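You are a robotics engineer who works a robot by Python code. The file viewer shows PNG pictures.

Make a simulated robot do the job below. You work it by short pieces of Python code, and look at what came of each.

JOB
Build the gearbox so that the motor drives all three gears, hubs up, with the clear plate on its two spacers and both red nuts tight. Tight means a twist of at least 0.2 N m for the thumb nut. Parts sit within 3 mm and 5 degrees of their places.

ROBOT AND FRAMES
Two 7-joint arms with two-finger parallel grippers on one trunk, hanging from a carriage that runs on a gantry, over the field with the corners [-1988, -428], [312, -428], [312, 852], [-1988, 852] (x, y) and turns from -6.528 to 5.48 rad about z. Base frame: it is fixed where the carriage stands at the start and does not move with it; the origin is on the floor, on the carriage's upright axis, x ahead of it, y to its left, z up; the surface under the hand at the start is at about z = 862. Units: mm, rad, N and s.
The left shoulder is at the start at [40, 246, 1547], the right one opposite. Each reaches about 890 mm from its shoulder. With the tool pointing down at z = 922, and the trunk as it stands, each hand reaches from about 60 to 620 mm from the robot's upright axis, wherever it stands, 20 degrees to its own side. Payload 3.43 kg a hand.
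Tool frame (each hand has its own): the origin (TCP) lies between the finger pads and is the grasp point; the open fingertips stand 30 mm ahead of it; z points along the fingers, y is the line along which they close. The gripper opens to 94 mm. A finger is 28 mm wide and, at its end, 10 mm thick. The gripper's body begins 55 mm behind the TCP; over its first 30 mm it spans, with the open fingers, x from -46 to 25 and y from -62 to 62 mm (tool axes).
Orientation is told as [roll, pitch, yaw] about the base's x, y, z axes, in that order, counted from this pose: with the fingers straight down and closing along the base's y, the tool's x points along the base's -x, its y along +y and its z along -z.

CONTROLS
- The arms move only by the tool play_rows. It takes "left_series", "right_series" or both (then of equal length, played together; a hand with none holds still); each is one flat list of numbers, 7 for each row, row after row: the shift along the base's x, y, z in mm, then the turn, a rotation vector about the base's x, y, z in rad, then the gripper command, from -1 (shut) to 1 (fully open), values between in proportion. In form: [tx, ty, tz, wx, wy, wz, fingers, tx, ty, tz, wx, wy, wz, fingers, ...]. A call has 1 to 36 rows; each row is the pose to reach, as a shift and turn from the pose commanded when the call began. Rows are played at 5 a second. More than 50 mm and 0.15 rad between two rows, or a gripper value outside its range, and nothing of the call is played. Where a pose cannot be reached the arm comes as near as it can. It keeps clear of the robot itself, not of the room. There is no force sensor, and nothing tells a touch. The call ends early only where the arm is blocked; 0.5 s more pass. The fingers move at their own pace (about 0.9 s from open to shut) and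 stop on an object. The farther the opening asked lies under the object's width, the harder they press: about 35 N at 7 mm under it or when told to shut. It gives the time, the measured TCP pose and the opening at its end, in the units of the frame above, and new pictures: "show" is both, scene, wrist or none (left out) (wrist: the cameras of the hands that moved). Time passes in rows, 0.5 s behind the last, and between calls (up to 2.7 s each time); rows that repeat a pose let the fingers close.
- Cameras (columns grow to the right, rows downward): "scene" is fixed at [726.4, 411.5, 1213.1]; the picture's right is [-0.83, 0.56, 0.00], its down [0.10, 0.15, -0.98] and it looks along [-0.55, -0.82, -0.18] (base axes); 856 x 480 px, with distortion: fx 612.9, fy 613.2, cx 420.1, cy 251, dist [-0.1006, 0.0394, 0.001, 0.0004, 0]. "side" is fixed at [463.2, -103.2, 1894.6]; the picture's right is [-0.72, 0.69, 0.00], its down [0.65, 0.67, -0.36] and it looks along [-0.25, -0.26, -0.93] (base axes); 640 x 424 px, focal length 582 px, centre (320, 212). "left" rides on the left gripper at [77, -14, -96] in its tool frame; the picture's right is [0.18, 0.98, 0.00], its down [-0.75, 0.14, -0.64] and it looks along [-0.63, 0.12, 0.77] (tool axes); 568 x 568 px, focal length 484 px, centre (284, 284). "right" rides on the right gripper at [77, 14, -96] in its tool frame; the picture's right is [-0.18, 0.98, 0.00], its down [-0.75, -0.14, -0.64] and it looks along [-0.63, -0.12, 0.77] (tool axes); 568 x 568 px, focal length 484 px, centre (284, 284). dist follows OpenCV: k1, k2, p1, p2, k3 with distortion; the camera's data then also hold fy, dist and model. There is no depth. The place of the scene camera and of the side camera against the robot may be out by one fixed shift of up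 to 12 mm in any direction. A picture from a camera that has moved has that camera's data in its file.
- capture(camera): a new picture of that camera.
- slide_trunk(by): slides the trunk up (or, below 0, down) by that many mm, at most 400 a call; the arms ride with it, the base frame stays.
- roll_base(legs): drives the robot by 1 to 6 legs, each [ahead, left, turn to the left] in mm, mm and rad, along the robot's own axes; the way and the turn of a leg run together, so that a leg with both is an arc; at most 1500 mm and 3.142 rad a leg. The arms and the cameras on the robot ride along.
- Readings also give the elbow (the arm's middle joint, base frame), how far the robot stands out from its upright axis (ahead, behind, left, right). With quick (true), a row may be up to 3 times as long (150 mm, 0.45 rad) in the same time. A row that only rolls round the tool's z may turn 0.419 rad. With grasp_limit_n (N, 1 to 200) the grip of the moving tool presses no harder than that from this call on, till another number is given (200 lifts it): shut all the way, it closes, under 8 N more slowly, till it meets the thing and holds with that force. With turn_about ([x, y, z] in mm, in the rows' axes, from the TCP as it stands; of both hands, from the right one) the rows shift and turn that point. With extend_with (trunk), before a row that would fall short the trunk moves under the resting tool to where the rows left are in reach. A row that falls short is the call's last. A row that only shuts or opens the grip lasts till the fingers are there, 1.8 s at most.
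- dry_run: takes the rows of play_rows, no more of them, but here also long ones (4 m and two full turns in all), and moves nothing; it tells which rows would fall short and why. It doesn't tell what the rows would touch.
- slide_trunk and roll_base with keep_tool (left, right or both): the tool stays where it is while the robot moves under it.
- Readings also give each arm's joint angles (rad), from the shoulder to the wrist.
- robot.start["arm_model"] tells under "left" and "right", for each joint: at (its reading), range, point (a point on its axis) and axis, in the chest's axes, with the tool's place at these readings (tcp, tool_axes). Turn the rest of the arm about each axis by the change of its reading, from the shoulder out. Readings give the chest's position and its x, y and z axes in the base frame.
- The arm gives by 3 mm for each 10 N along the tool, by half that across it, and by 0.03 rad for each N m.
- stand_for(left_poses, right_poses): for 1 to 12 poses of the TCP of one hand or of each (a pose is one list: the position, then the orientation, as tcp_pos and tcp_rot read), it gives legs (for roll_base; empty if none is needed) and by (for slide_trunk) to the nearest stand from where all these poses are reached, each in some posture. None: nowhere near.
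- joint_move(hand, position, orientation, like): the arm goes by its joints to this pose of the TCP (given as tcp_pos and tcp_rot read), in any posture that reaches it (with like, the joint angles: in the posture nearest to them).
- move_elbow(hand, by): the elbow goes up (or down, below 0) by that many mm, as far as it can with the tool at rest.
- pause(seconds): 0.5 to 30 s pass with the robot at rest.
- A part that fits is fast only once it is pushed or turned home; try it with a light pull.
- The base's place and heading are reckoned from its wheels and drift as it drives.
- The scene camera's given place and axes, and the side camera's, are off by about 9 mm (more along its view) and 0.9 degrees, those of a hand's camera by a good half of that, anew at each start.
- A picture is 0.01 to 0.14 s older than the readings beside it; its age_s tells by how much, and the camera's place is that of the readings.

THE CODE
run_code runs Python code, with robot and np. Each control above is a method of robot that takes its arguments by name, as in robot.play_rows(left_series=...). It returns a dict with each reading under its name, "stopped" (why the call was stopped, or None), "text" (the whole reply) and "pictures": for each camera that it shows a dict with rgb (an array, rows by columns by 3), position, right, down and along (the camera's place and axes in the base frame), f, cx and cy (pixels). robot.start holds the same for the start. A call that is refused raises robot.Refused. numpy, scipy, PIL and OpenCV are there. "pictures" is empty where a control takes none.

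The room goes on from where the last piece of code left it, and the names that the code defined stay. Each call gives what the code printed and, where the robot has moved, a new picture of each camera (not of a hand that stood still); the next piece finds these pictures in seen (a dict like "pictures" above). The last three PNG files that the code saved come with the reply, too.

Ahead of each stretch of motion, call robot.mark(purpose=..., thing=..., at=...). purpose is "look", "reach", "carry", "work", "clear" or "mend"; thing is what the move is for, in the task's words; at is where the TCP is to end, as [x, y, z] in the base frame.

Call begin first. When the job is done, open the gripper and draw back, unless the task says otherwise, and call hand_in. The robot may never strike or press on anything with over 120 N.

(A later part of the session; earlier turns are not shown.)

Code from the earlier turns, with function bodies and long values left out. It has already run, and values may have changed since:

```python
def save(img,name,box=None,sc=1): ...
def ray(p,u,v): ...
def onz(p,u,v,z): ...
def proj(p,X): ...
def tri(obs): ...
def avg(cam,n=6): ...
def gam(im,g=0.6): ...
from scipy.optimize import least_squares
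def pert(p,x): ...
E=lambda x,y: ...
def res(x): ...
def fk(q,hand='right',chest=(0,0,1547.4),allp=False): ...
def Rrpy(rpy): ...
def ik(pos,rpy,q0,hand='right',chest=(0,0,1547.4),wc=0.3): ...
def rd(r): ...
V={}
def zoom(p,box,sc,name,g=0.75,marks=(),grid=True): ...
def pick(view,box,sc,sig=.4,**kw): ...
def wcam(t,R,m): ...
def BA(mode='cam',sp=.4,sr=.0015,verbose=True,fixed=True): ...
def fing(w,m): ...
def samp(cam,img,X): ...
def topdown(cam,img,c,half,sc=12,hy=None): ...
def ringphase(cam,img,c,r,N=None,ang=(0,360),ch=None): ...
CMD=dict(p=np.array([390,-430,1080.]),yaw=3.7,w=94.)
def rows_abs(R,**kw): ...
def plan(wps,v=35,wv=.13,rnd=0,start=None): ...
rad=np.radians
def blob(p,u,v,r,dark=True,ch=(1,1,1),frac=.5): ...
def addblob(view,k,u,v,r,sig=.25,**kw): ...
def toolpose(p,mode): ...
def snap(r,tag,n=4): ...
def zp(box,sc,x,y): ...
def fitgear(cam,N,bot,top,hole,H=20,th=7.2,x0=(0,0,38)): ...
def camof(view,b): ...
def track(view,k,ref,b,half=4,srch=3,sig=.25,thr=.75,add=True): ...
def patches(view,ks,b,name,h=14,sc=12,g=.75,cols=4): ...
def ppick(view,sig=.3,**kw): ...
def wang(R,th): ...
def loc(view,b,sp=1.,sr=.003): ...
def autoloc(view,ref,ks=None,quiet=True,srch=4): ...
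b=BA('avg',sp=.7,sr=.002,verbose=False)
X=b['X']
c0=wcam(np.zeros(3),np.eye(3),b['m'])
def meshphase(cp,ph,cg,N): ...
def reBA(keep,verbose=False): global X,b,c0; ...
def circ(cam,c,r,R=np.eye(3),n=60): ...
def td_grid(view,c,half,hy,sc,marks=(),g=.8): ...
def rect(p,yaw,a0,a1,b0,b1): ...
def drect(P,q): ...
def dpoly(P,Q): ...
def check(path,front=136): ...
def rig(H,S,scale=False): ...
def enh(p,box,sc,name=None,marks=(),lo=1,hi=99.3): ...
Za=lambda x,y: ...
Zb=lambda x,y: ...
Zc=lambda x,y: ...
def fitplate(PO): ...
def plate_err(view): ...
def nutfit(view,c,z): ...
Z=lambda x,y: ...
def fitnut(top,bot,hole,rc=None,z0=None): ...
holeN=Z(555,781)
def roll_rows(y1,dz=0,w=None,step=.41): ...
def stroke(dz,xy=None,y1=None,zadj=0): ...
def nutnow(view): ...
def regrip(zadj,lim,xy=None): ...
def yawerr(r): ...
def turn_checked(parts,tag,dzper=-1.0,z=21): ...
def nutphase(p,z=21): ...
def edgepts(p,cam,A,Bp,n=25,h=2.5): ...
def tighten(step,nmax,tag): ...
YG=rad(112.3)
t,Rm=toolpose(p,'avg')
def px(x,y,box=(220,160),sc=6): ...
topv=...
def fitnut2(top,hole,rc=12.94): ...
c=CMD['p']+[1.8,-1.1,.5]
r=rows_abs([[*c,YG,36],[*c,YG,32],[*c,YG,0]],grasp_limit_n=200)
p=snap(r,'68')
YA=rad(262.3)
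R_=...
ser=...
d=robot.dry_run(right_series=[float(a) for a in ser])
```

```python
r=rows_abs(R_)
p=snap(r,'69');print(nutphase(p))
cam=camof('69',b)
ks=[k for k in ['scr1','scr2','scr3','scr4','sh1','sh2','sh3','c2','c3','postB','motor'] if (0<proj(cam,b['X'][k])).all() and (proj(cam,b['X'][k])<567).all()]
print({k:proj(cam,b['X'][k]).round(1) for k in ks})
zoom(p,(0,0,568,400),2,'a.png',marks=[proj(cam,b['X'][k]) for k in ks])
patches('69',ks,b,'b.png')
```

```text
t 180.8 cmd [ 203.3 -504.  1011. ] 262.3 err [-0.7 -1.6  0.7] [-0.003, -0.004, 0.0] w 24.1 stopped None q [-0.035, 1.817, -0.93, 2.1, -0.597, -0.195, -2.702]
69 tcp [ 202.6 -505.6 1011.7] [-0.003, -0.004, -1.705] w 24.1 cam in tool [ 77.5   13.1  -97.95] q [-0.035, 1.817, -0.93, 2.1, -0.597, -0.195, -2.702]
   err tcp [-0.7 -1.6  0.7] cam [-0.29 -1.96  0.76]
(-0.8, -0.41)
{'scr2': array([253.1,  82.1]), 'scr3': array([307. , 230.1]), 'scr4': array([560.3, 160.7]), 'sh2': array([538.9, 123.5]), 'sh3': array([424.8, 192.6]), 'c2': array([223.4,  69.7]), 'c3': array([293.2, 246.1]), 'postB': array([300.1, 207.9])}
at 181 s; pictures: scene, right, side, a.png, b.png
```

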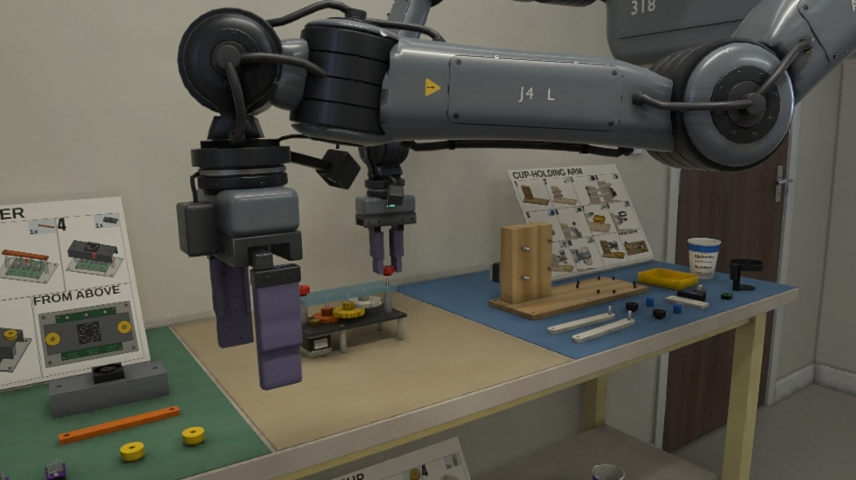

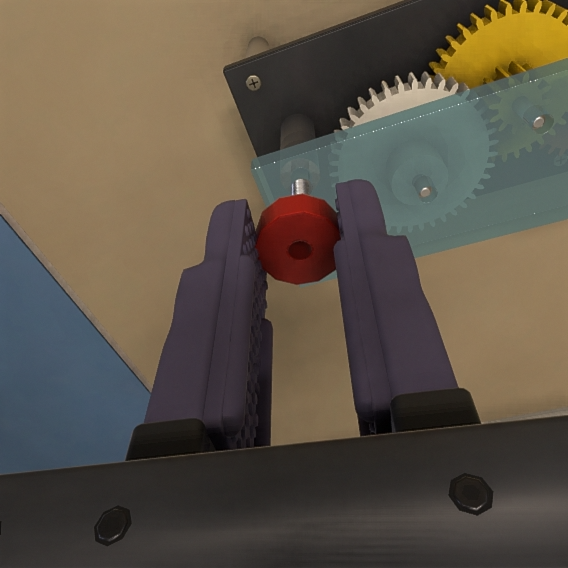

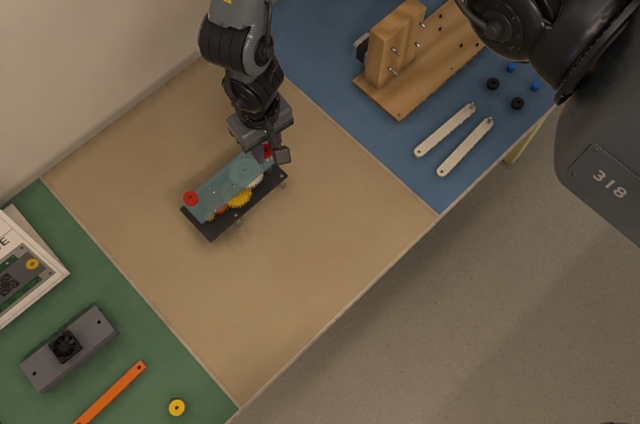

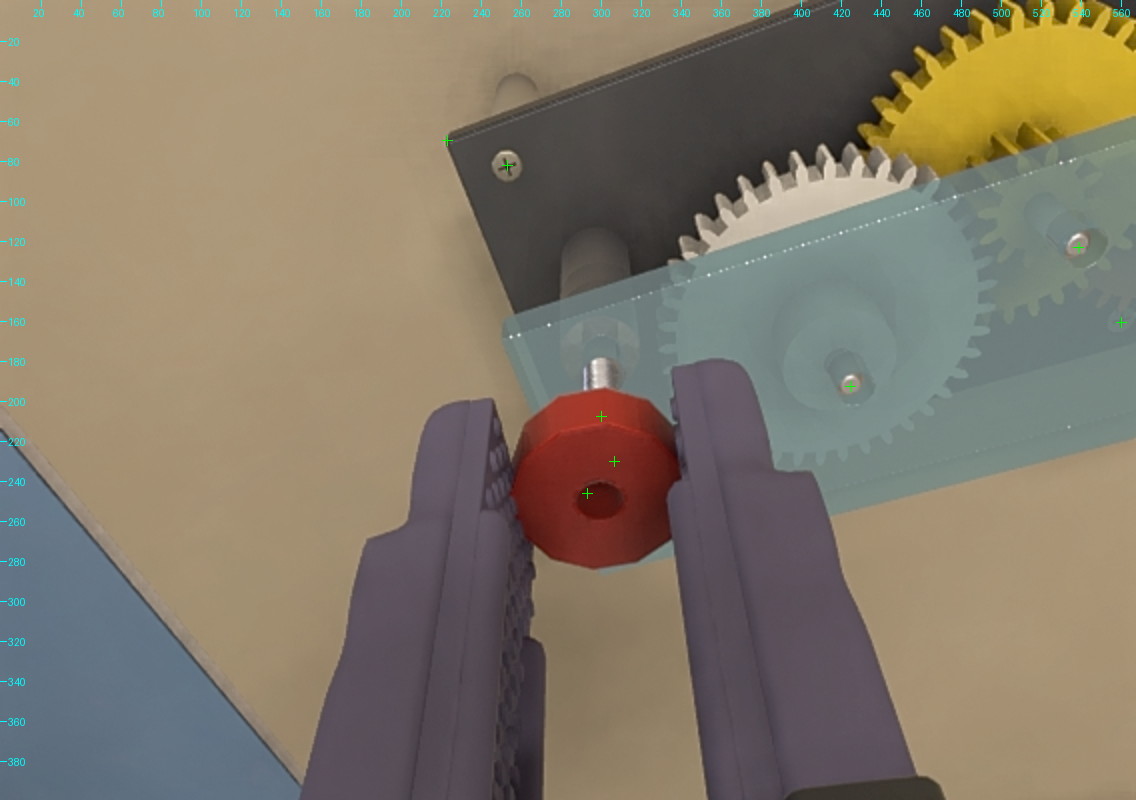

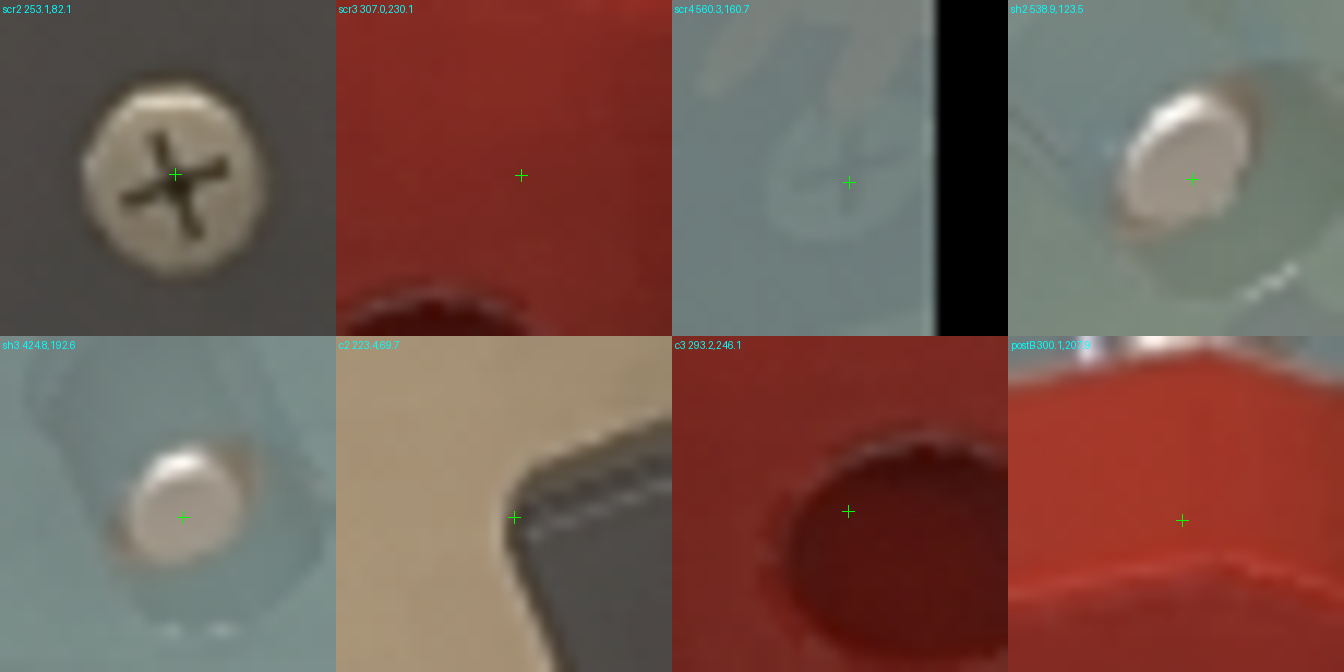

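```python
ppick('69',scr2=(176,185),scr4=(847,172),sh2=(1189,167),sh3=(186,516))
t,Rm=loc('69',b,sp=2,sr=.003)
hb=blob(p,299.7,250,17,ch=(1,0,0));print(hb)
GN2=onz(c0,299.7,249.8,21.0);print('nut top in tool',GN2)
GNb2=GN2+[0,0,15.4]
nb=t+Rm@GNb2;print('nut bottom',nb,'post',X['postB'],'diff',X['postB']-nb)
print('post tip in tool',Rm.T@(X['postB']-t), 'tilt',Rm[:,2])
s=avg('scene');zoom(s,(360,245,420,300),14,'a.png')
cam=b['cams']['69']
zoom(p,(260,140,340,220),12,'b.png',marks=[proj(cam,circ(np.r_[X['postB'][:2],z_],r_)) for z_,r_ in((958,3),(953,7))])
```

```text
loc 69 [ 202.58 -505.52 1012.  ] tcp-cmd [-0.72 -1.52  1.  ] rms 0.45 n 4
(np.float64(299.87), np.float64(249.77), np.float64(21.54))
nut top in tool [-0.47  0.03 21.  ]
nut bottom [ 202.55 -506.09  975.6 ] post [ 203.62 -505.54  969.81] diff [ 1.07  0.55 -5.79]
post tip in tool [ 0.24  1.01 42.19] tilt [ 0. -0. -1.]
Traceback (most recent call last):
  File "code111", line 10, in <module>
    zoom(p,(260,140,340,220),12,'b.png',marks=[proj(cam,circ(np.r_[X['postB'][:2],z_],r_)) for z_,r_ in((958,3),(953,7))])
                                                        ~~~~^^^^^^^^^^^^^^^^^^^^^^^^^^^^^
TypeError: circ() missing 1 required positional argument: 'r'
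at 181 s; pictures: a.png
```

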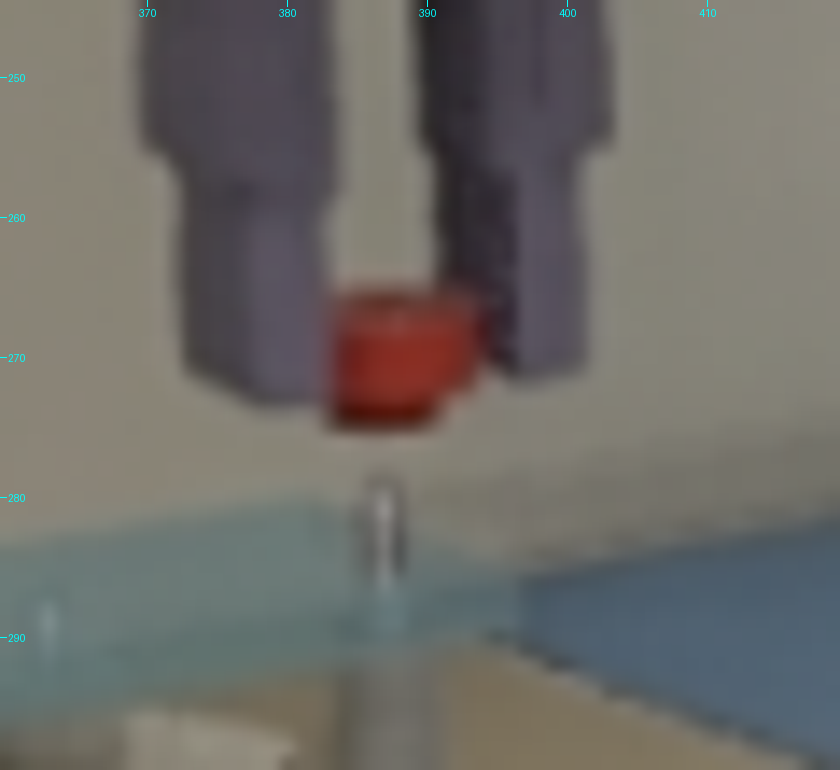

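```python
def where(tag,ref):
    t,Rm=autoloc(tag,ref);p=V[tag]
    hb=blob(p,299.7,250,17,ch=(1,0,0))
    nb=t+Rm@GNb2;print('hole px',np.round(hb,1),'nut bottom',nb,'diff',X['postB']-nb,'phase',nutphase(p));return X['postB']-nb
c=CMD['p']+[1.05,.55,-4.2]
r=rows_abs([[*(CMD['p']+[.8,.4,-2]),YA,0],[*c,YA,0]])
p=snap(r,'70');dd=where('70','69')
s=avg('scene');zoom(s,(360,245,420,300),14,'a.png')
```

```text
t 181.4 cmd [ 204.35 -503.45 1006.8 ] 262.3 err [ 0.75 -1.65  1.7 ] [-0.001, -0.004, -0.002] w 24.1 stopped None q [-0.037, 1.801, -0.923, 2.089, -0.606, -0.199, -2.704]
70 tcp [ 205.1 -505.1 1008.5] [-0.001, -0.004, -1.707] w 24.1 cam in tool [ 77.94  13.19 -97.93] q [-0.037, 1.801, -0.923, 2.089, -0.606, -0.199, -2.704]
   err tcp [ 0.75 -1.65  1.7 ] cam [ 1.15 -1.52  1.72]
loc 70 [ 205.13 -504.66 1008.83] tcp-cmd [ 0.78 -1.21  2.03] rms 0.43 n 4
  used ['scr2', 'scr4', 'sh2', 'sh3']
hole px [299.8 249.7  21.5] nut bottom [ 205.14 -505.22  972.44] diff [-1.52 -0.31 -2.63] phase (-1.3, -0.43)
at 181 s; pictures: scene, right, side, a.png
```

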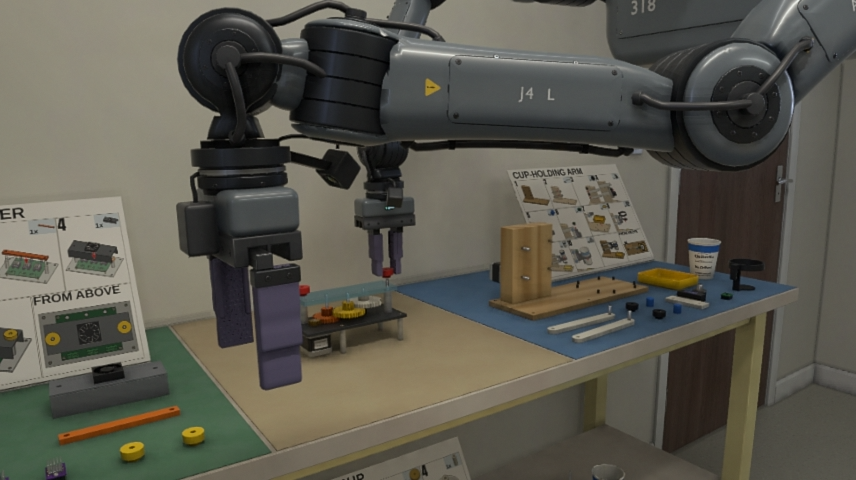

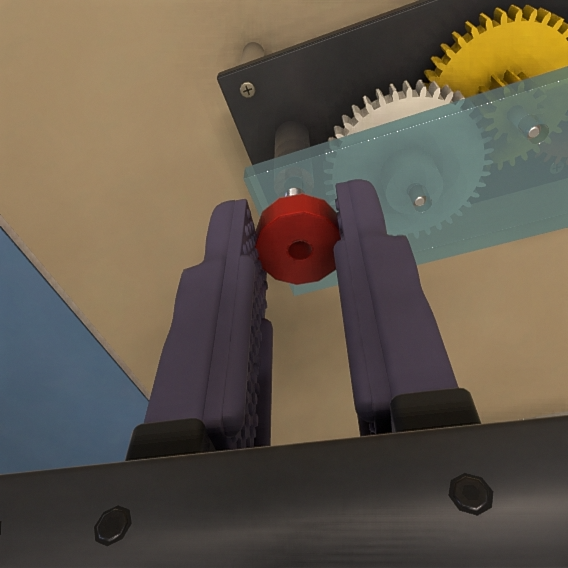

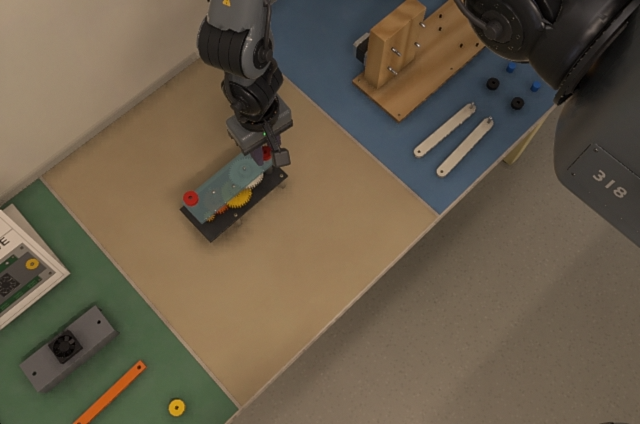

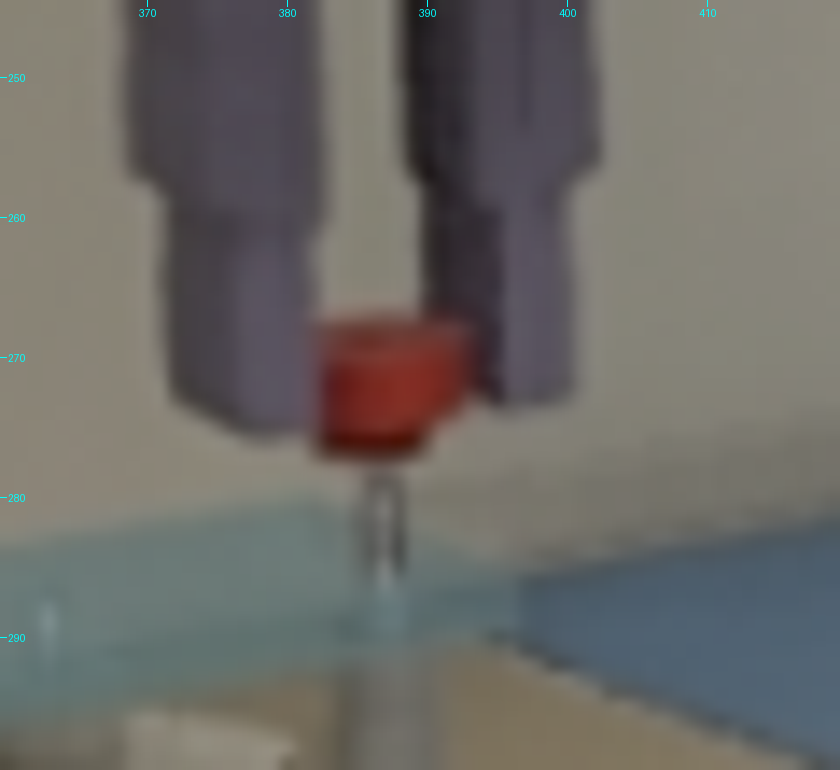

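```python
c=CMD['p']+[-1.3,-.3,-2.0]
r=rows_abs([[*c,YA,0]])
p=snap(r,'71');dd=where('71','70')
```

```text
t 181.8 cmd [ 203.05 -503.75 1004.8 ] 262.3 err [ 1.05 -2.95  1.4 ] [-0.001, -0.002, -0.002] w 24.1 stopped None q [-0.04, 1.798, -0.93, 2.084, -0.595, -0.201, -2.71]
71 tcp [ 204.1 -506.7 1006.2] [-0.001, -0.002, -1.707] w 24.1 cam in tool [ 79.23  12.33 -97.17] q [-0.04, 1.798, -0.93, 2.084, -0.595, -0.201, -2.71]
   err tcp [ 1.05 -2.95  1.4 ] cam [ 0.86 -1.31  0.55]
loc 71 [ 203.62 -505.96 1005.3 ] tcp-cmd [ 0.57 -2.21  0.5 ] rms 0.46 n 3
  used ['scr2', 'sh2', 'sh3']
hole px [299.9 249.7  21.4] nut bottom [ 203.54 -506.46  968.9 ] diff [0.09 0.92 0.9 ] phase (-1.5, -0.48)
at 182 s; pictures: scene, side
```

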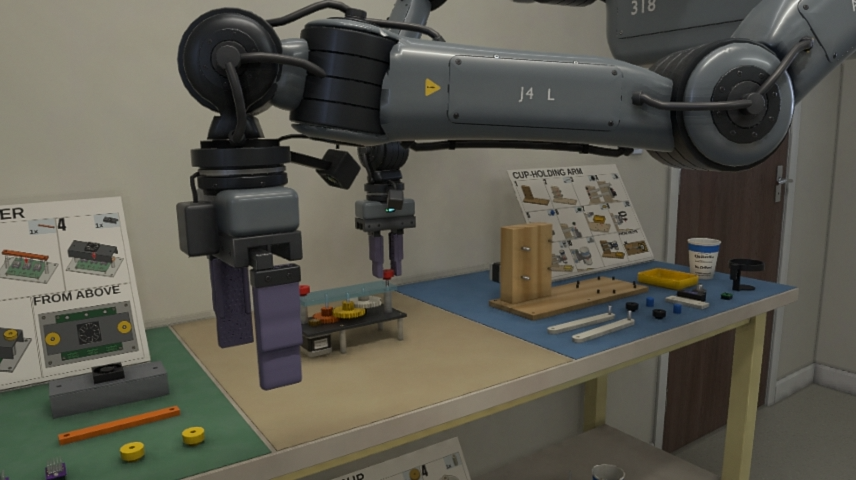

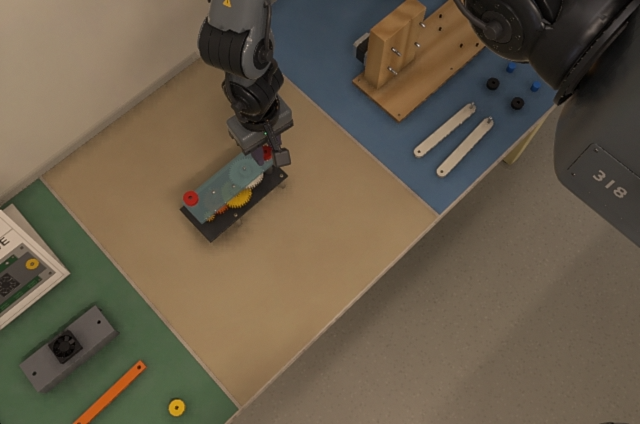

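```python
c0_=CMD['p'].copy()
r=rows_abs([[*(c0_+[0,.5,-1]),YA,0],[*(c0_+[0,.6,-2.5]),YA,0],[*(c0_+[0,.6,-4.5]),YA,0]])
p=snap(r,'72');dd=where('72','70')
zoom(p,(220,140,380,300),6,'a.png',marks=[np.array([299.8,249.7])])
s=avg('scene');zoom(s,(360,245,420,300),14,'b.png')
```

```text
t 182.7 cmd [ 203.05 -503.15 1000.3 ] 262.3 err [-0.05 -1.15  2.5 ] [0.001, 0.0, -0.002] w 24.1 stopped None q [-0.044, 1.789, -0.932, 2.079, -0.59, -0.208, -2.714]
72 tcp [ 203.  -504.3 1002.8] [0.001, 0.0, -1.707] w 24.1 cam in tool [ 77.15  13.65 -97.69] q [-0.044, 1.789, -0.932, 2.079, -0.59, -0.208, -2.714]
   err tcp [-0.05 -1.15  2.5 ] cam [ 0.5  -1.98  2.41]
loc 72 [ 203.19 -504.76 1002.25] tcp-cmd [ 0.14 -1.61  1.95] rms 0.57 n 3
  used ['scr2', 'sh2', 'sh3']
hole px [299.9 249.7  21.4] nut bottom [ 203.18 -505.26  965.85] diff [ 0.44 -0.27  3.96] phase (-1.5, -0.5)
at 183 s; pictures: scene, right, side, a.png, b.png
```

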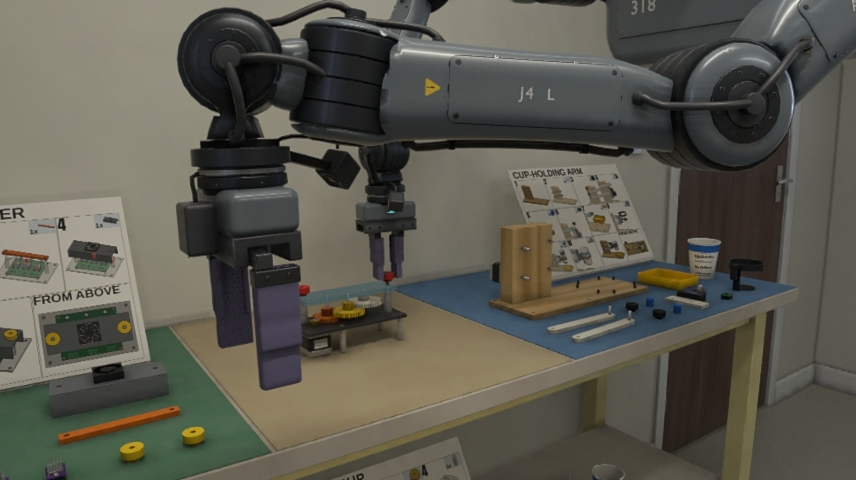

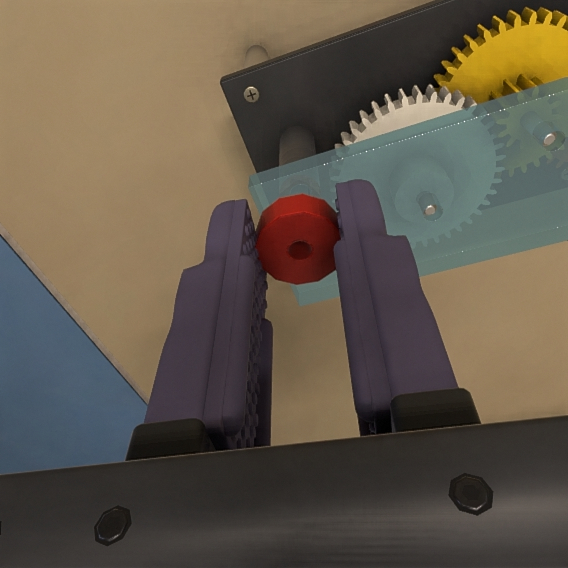

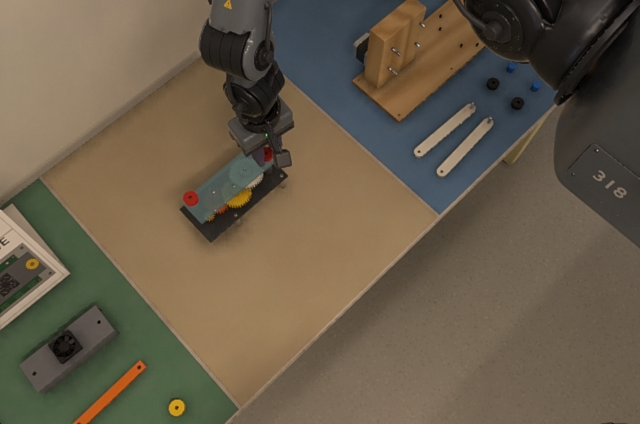

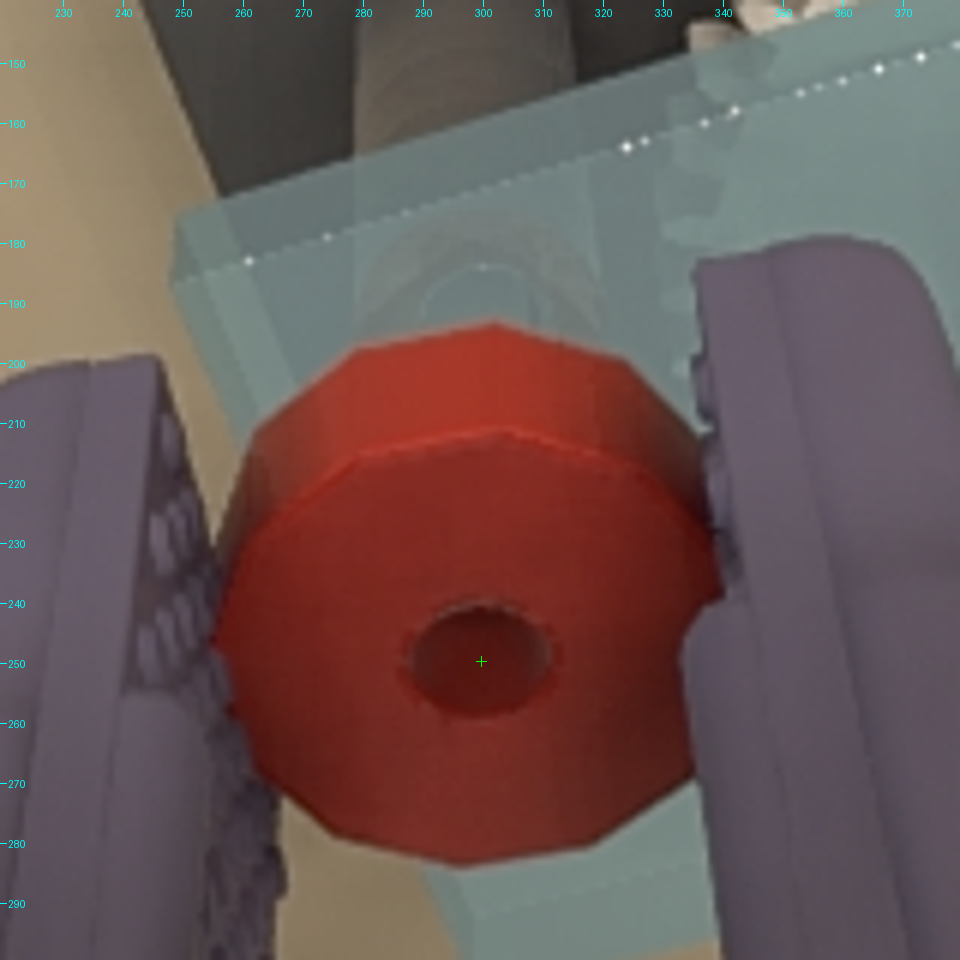

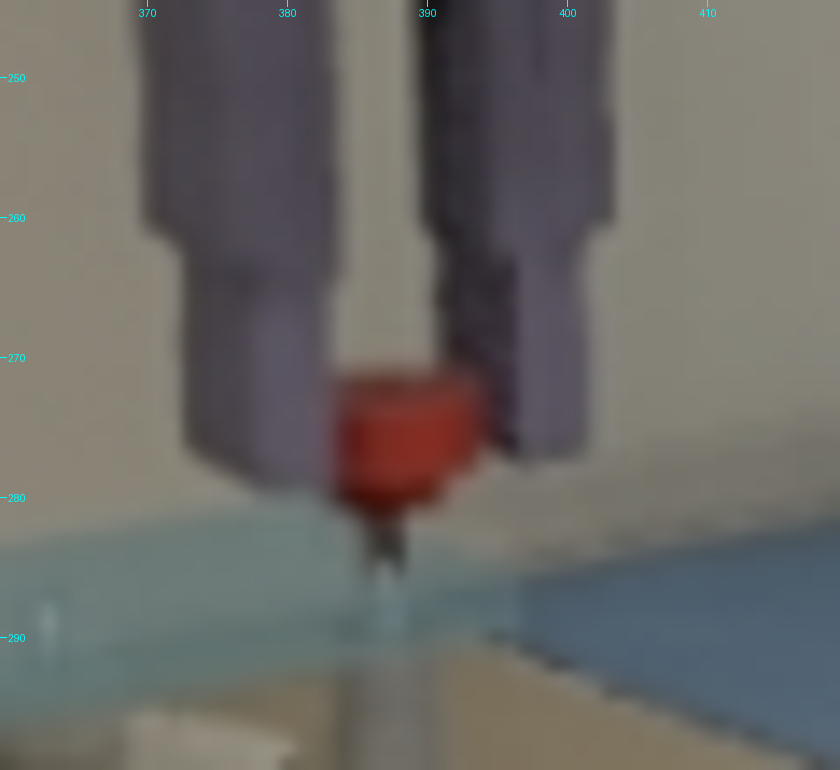

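```python
c0_=CMD['p'].copy()
r=rows_abs([[*(c0_+[.1,-.1,-1.5]),YA,0],[*(c0_+[.2,-.2,-3.4]),YA,0],[*(c0_+[.25,-.25,-5.2]),YA,0]])
p=snap(r,'73');dd=where('73','70')
s=avg('scene');zoom(s,(360,245,420,300),14,'b.png')
```

```text
t 183.3 cmd [ 203.3 -503.4  995.1] 262.3 err [ 0.2 -0.3  3.9] [0.0, 0.0, -0.002] w 23.5 stopped None q [-0.045, 1.773, -0.927, 2.068, -0.597, -0.213, -2.717]
73 tcp [ 203.5 -503.7  999. ] [0.0, 0.0, -1.707] w 23.5 cam in tool [ 77.06  15.08 -95.5 ] q [-0.045, 1.773, -0.927, 2.068, -0.597, -0.213, -2.717]
   err tcp [ 0.2 -0.3  3.9] cam [ 2.23 -1.66  1.8 ]
loc 73 [ 203.87 -504.55  997.83] tcp-cmd [ 0.57 -1.15  2.73] rms 0.58 n 3
  used ['scr2', 'sh2', 'sh3']
hole px [299.9 249.6  21.2] nut bottom [ 203.83 -505.08  961.43] diff [-0.21 -0.45  8.38] phase (-3.2, -0.45)
at 183 s; pictures: scene, right, side, b.png
```

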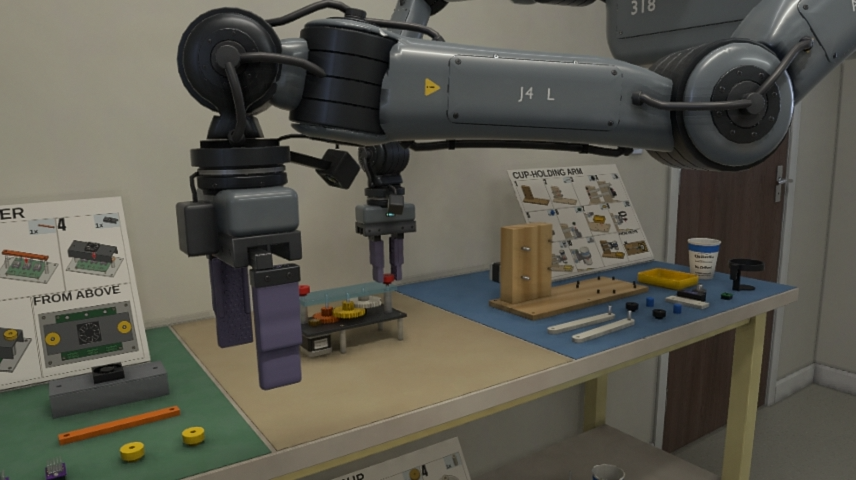

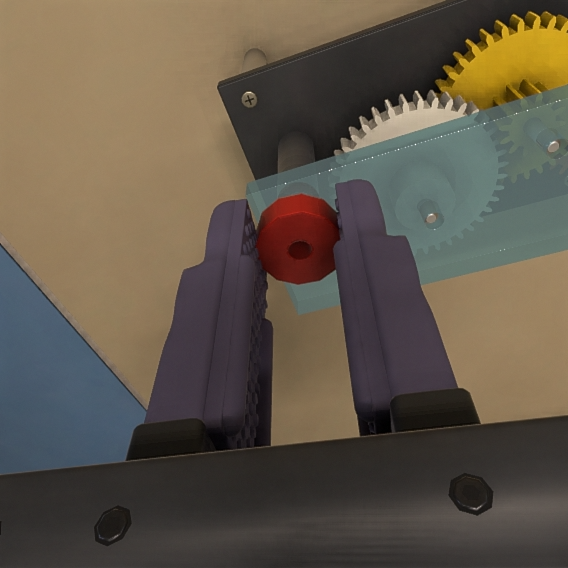

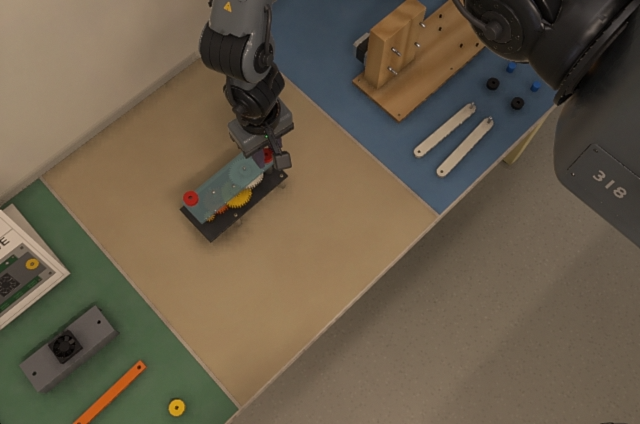

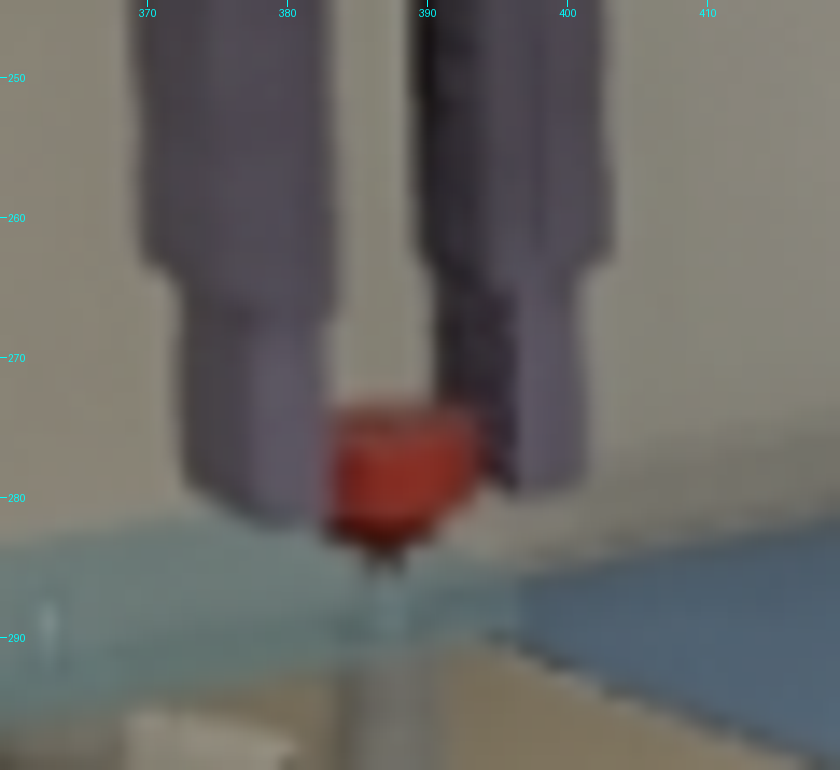

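```python
robot.mark(purpose='work',thing='red nut',at=[203.3,-503.8,992.0])
Rr=roll_rows(rad(-59),-0.9)
ser=[]
for x in Rr: ser+=[*(x[:3]-CMD['p']),0,0,x[3]-CMD['yaw'],-1]
d=robot.dry_run(right_series=[float(a) for a in ser]);print(d['text'])
if 'every row is in reach' in d['text']:
    r=rows_abs(Rr);p=snap(r,'74');print(nutphase(p),yawerr(r))
    cam=camof('74',b)
    ks=[k for k in ['scr1','scr2','scr3','scr4','sh1','sh2','sh3','c2','c3'] if (0<proj(cam,b['X'][k])).all() and (proj(cam,b['X'][k])<567).all()]
    zoom(p,(0,0,568,400),2,'a.png',marks=[proj(cam,b['X'][k]) for k in ks])
    s=avg('scene');zoom(s,(360,245,420,300),14,'b.png')
```

```text
every row is in reach
t 186.7 cmd [ 203.3 -503.4  994.2] -59.0 err [ 0.5 -1.2  3.2] [0.0, -0.002, 0.007] w 23.2 stopped None q [0.229, 1.742, -1.155, 2.063, -0.658, -0.229, 2.854]
74 tcp [ 203.8 -504.6  997.4] [0.0, -0.002, -1.023] w 23.2 cam in tool [ 78.31  14.75 -98.06] q [0.229, 1.742, -1.155, 2.063, -0.658, -0.229, 2.854]
   err tcp [ 0.5 -1.2  3.2] cam [ 1.26 -0.77  3.49]
(-6.2, -0.27) 0.006744258676654624
at 187 s; pictures: scene, right, side, a.png, b.png
```

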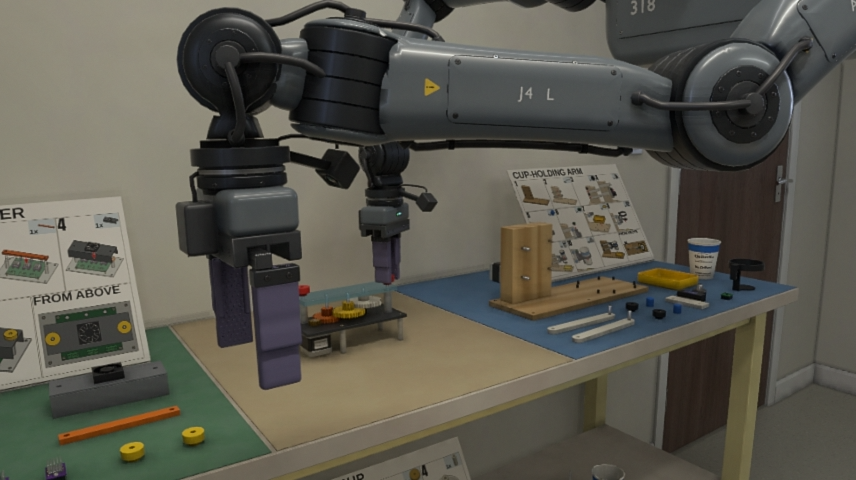

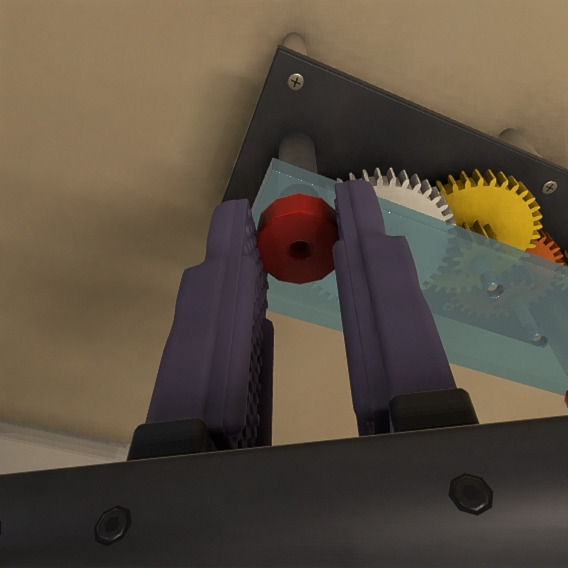

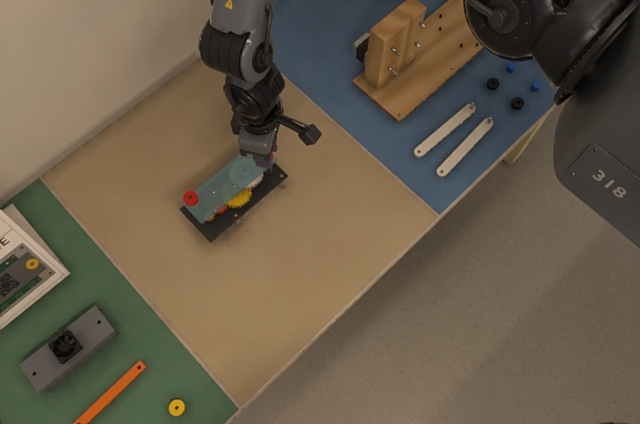

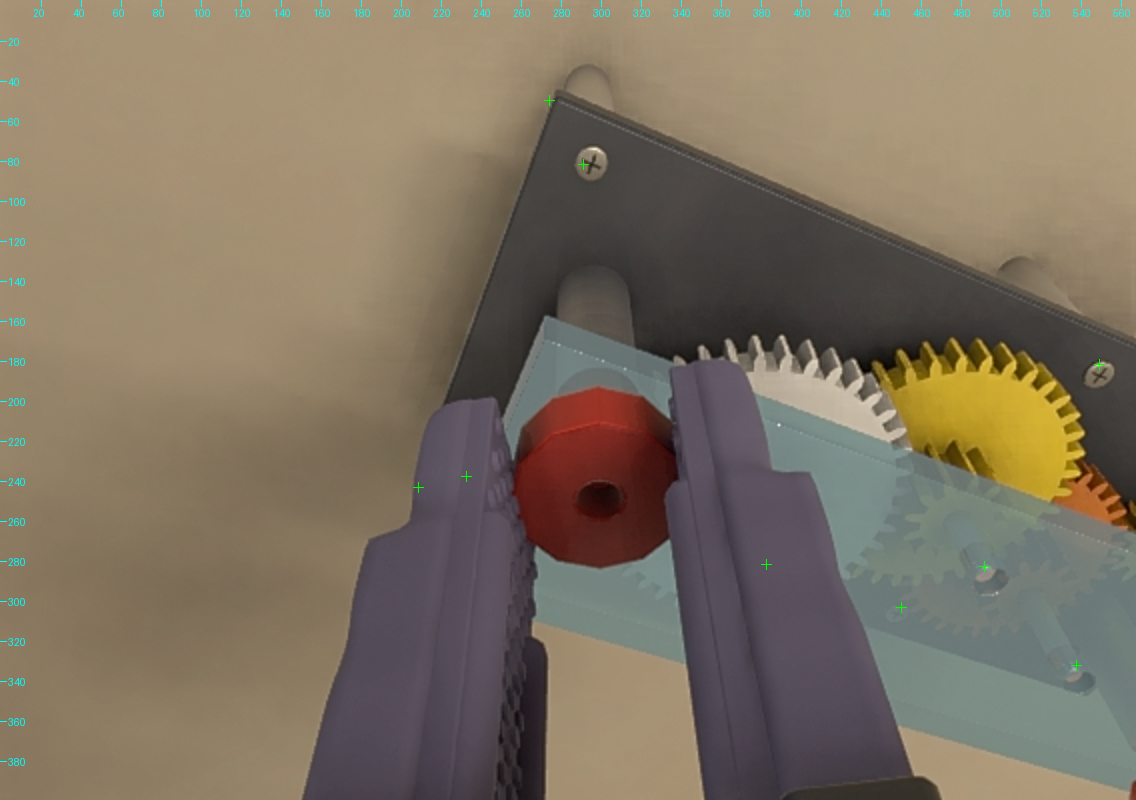

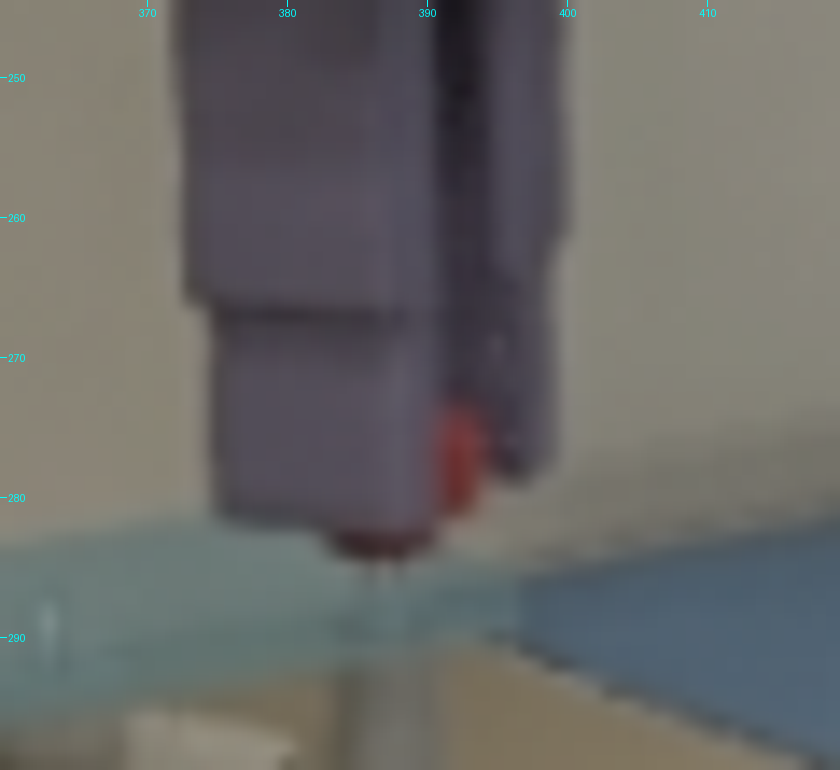

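```python
patches('74',['scr1','scr2','sh2','sh1'],b,'a.png')
zoom(V['74'],(250,190,350,290),9,'b.png')
```

```text
at 187 s; pictures: a.png, b.png
```

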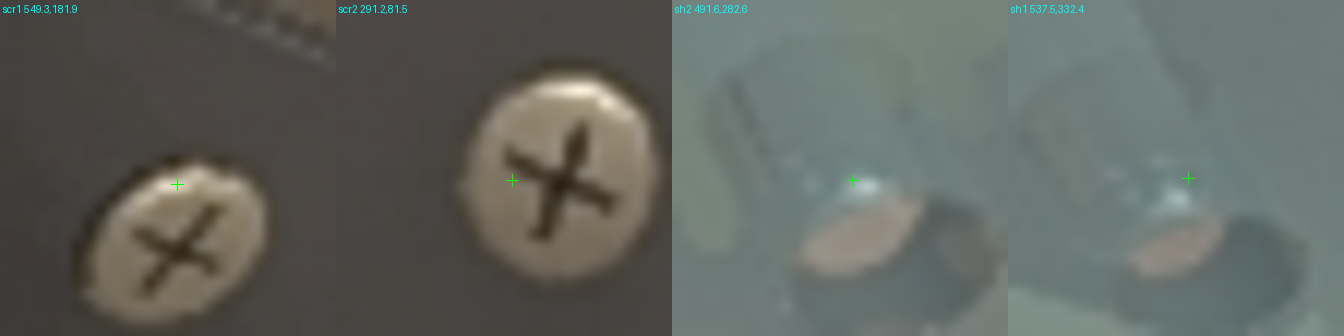

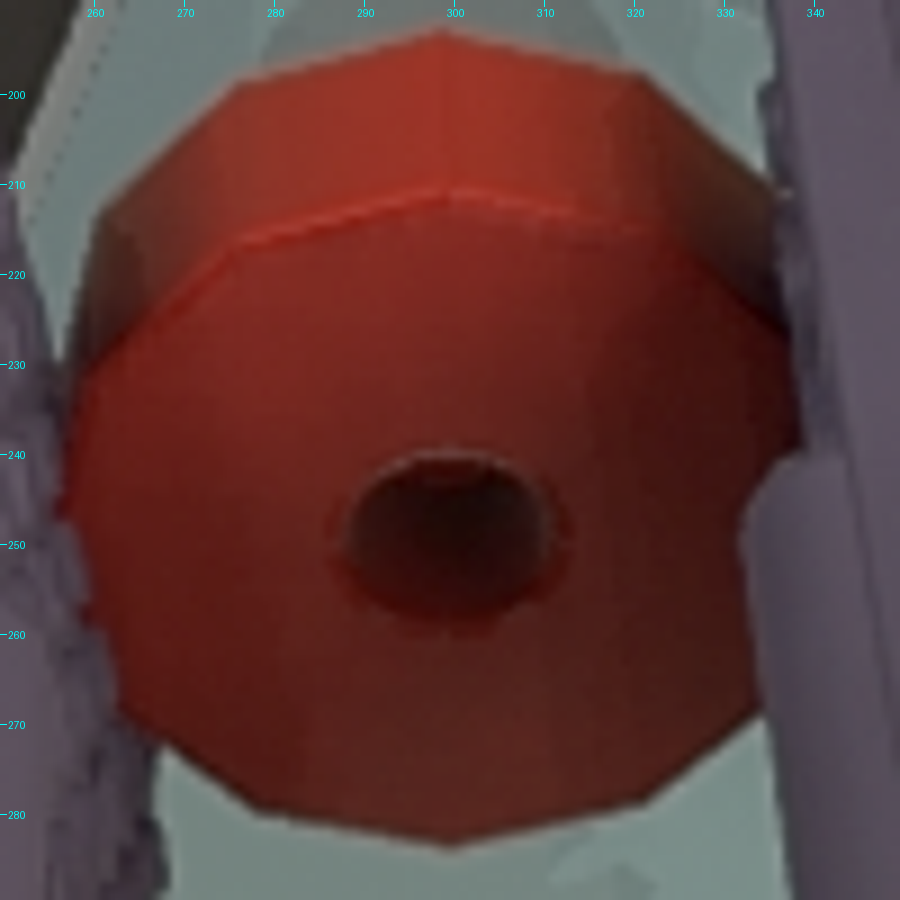

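```python
ppick('74',scr1=(177,250),scr2=(560,181))
t,Rm=loc('74',b,sp=1.5,sr=.006)
print('nut top',t+Rm@onz(c0,299.3,249.0,20.9))
def tipdepth(v_edge,u=299.3,top=None):
    # post tip edge (side toward the top of the picture is the far/near rim), radius ~2.5
    for d in np.arange(1,9,.5):
        print(d,proj(c0,np.array([top[0]-2.5,top[1],top[2]+d])).round(1),end=' ')
tipdepth(243.5,top=onz(c0,299.3,249.0,20.9))
YA=rad(256.);YB=rad(-59.)
r=stroke(-0.9,xy=(203.3,-503.6),zadj=.6)
p=snap(r,'75');print(nutphase(p),yawerr(r))
t,Rm=autoloc('75','74');hb=blob(p,299.3,249,17,ch=(1,0,0));print(hb)
zoom(p,(250,190,350,290),9,'b.png')
```

```text
loc 74 [ 203.62 -504.66  997.36] tcp-cmd [ 0.32 -1.26  3.16] rms 0.12 n 2
nut top [ 203.61 -504.81  976.46]
1.0 [300.6 253.8] 1.5 [300.6 252.8] 2.0 [300.6 251.7] 2.5 [300.5 250.7] 3.0 [300.5 249.7] 3.5 [300.4 248.7] 4.0 [300.4 247.7] 4.5 [300.3 246.7] 5.0 [300.3 245.7] 5.5 [300.2 244.7] 6.0 [300.2 243.7] 6.5 [300.1 242.7] 7.0 [300.1 241.8] 7.5 [300.1 240.8] 8.0 [300.  239.8] 8.5 [300.  238.9] t 187.4 cmd [ 203.3 -503.4  994.2] -59.0 err [-1.3 -1.5  1.5] [0.001, -0.002, 0.007] w 34.5 stopped None q [0.225, 1.738, -1.157, 2.061, -0.653, -0.232, 2.852]
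t 191.5 cmd [ 203.3 -503.6  994.8] 256.0 err [ 1.4 -0.9  1.3] [-0.001, -0.002, -0.002] w 23.2 stopped None q [-0.065, 1.768, -0.911, 2.063, -0.597, -0.216, -2.609]
t 194.9 cmd [ 203.3 -503.6  993.9] -59.0 err [-1.2 -1.   1.9] [-0.001, 0.003, -0.001] w 23.1 stopped None q [0.209, 1.735, -1.136, 2.056, -0.658, -0.225, 2.859]
75 tcp [ 202.1 -504.6  995.8] [-0.001, 0.003, -1.031] w 23.1 cam in tool [ 77.25  15.24 -97.68] q [0.209, 1.735, -1.136, 2.056, -0.658, -0.225, 2.859]
   err tcp [-1.2 -1.   1.9] cam [ 0.63 -1.14  1.77]
(9.3, -1.59) -0.001255741323345383
loc 75 [ 203.24 -504.42  995.5 ] tcp-cmd [-0.06 -0.82  1.6 ] rms 0.20 n 2
  used ['scr1', 'scr2']
(np.float64(300.76), np.float64(252.95), np.float64(20.83))
at 195 s; pictures: scene, side, b.png
```

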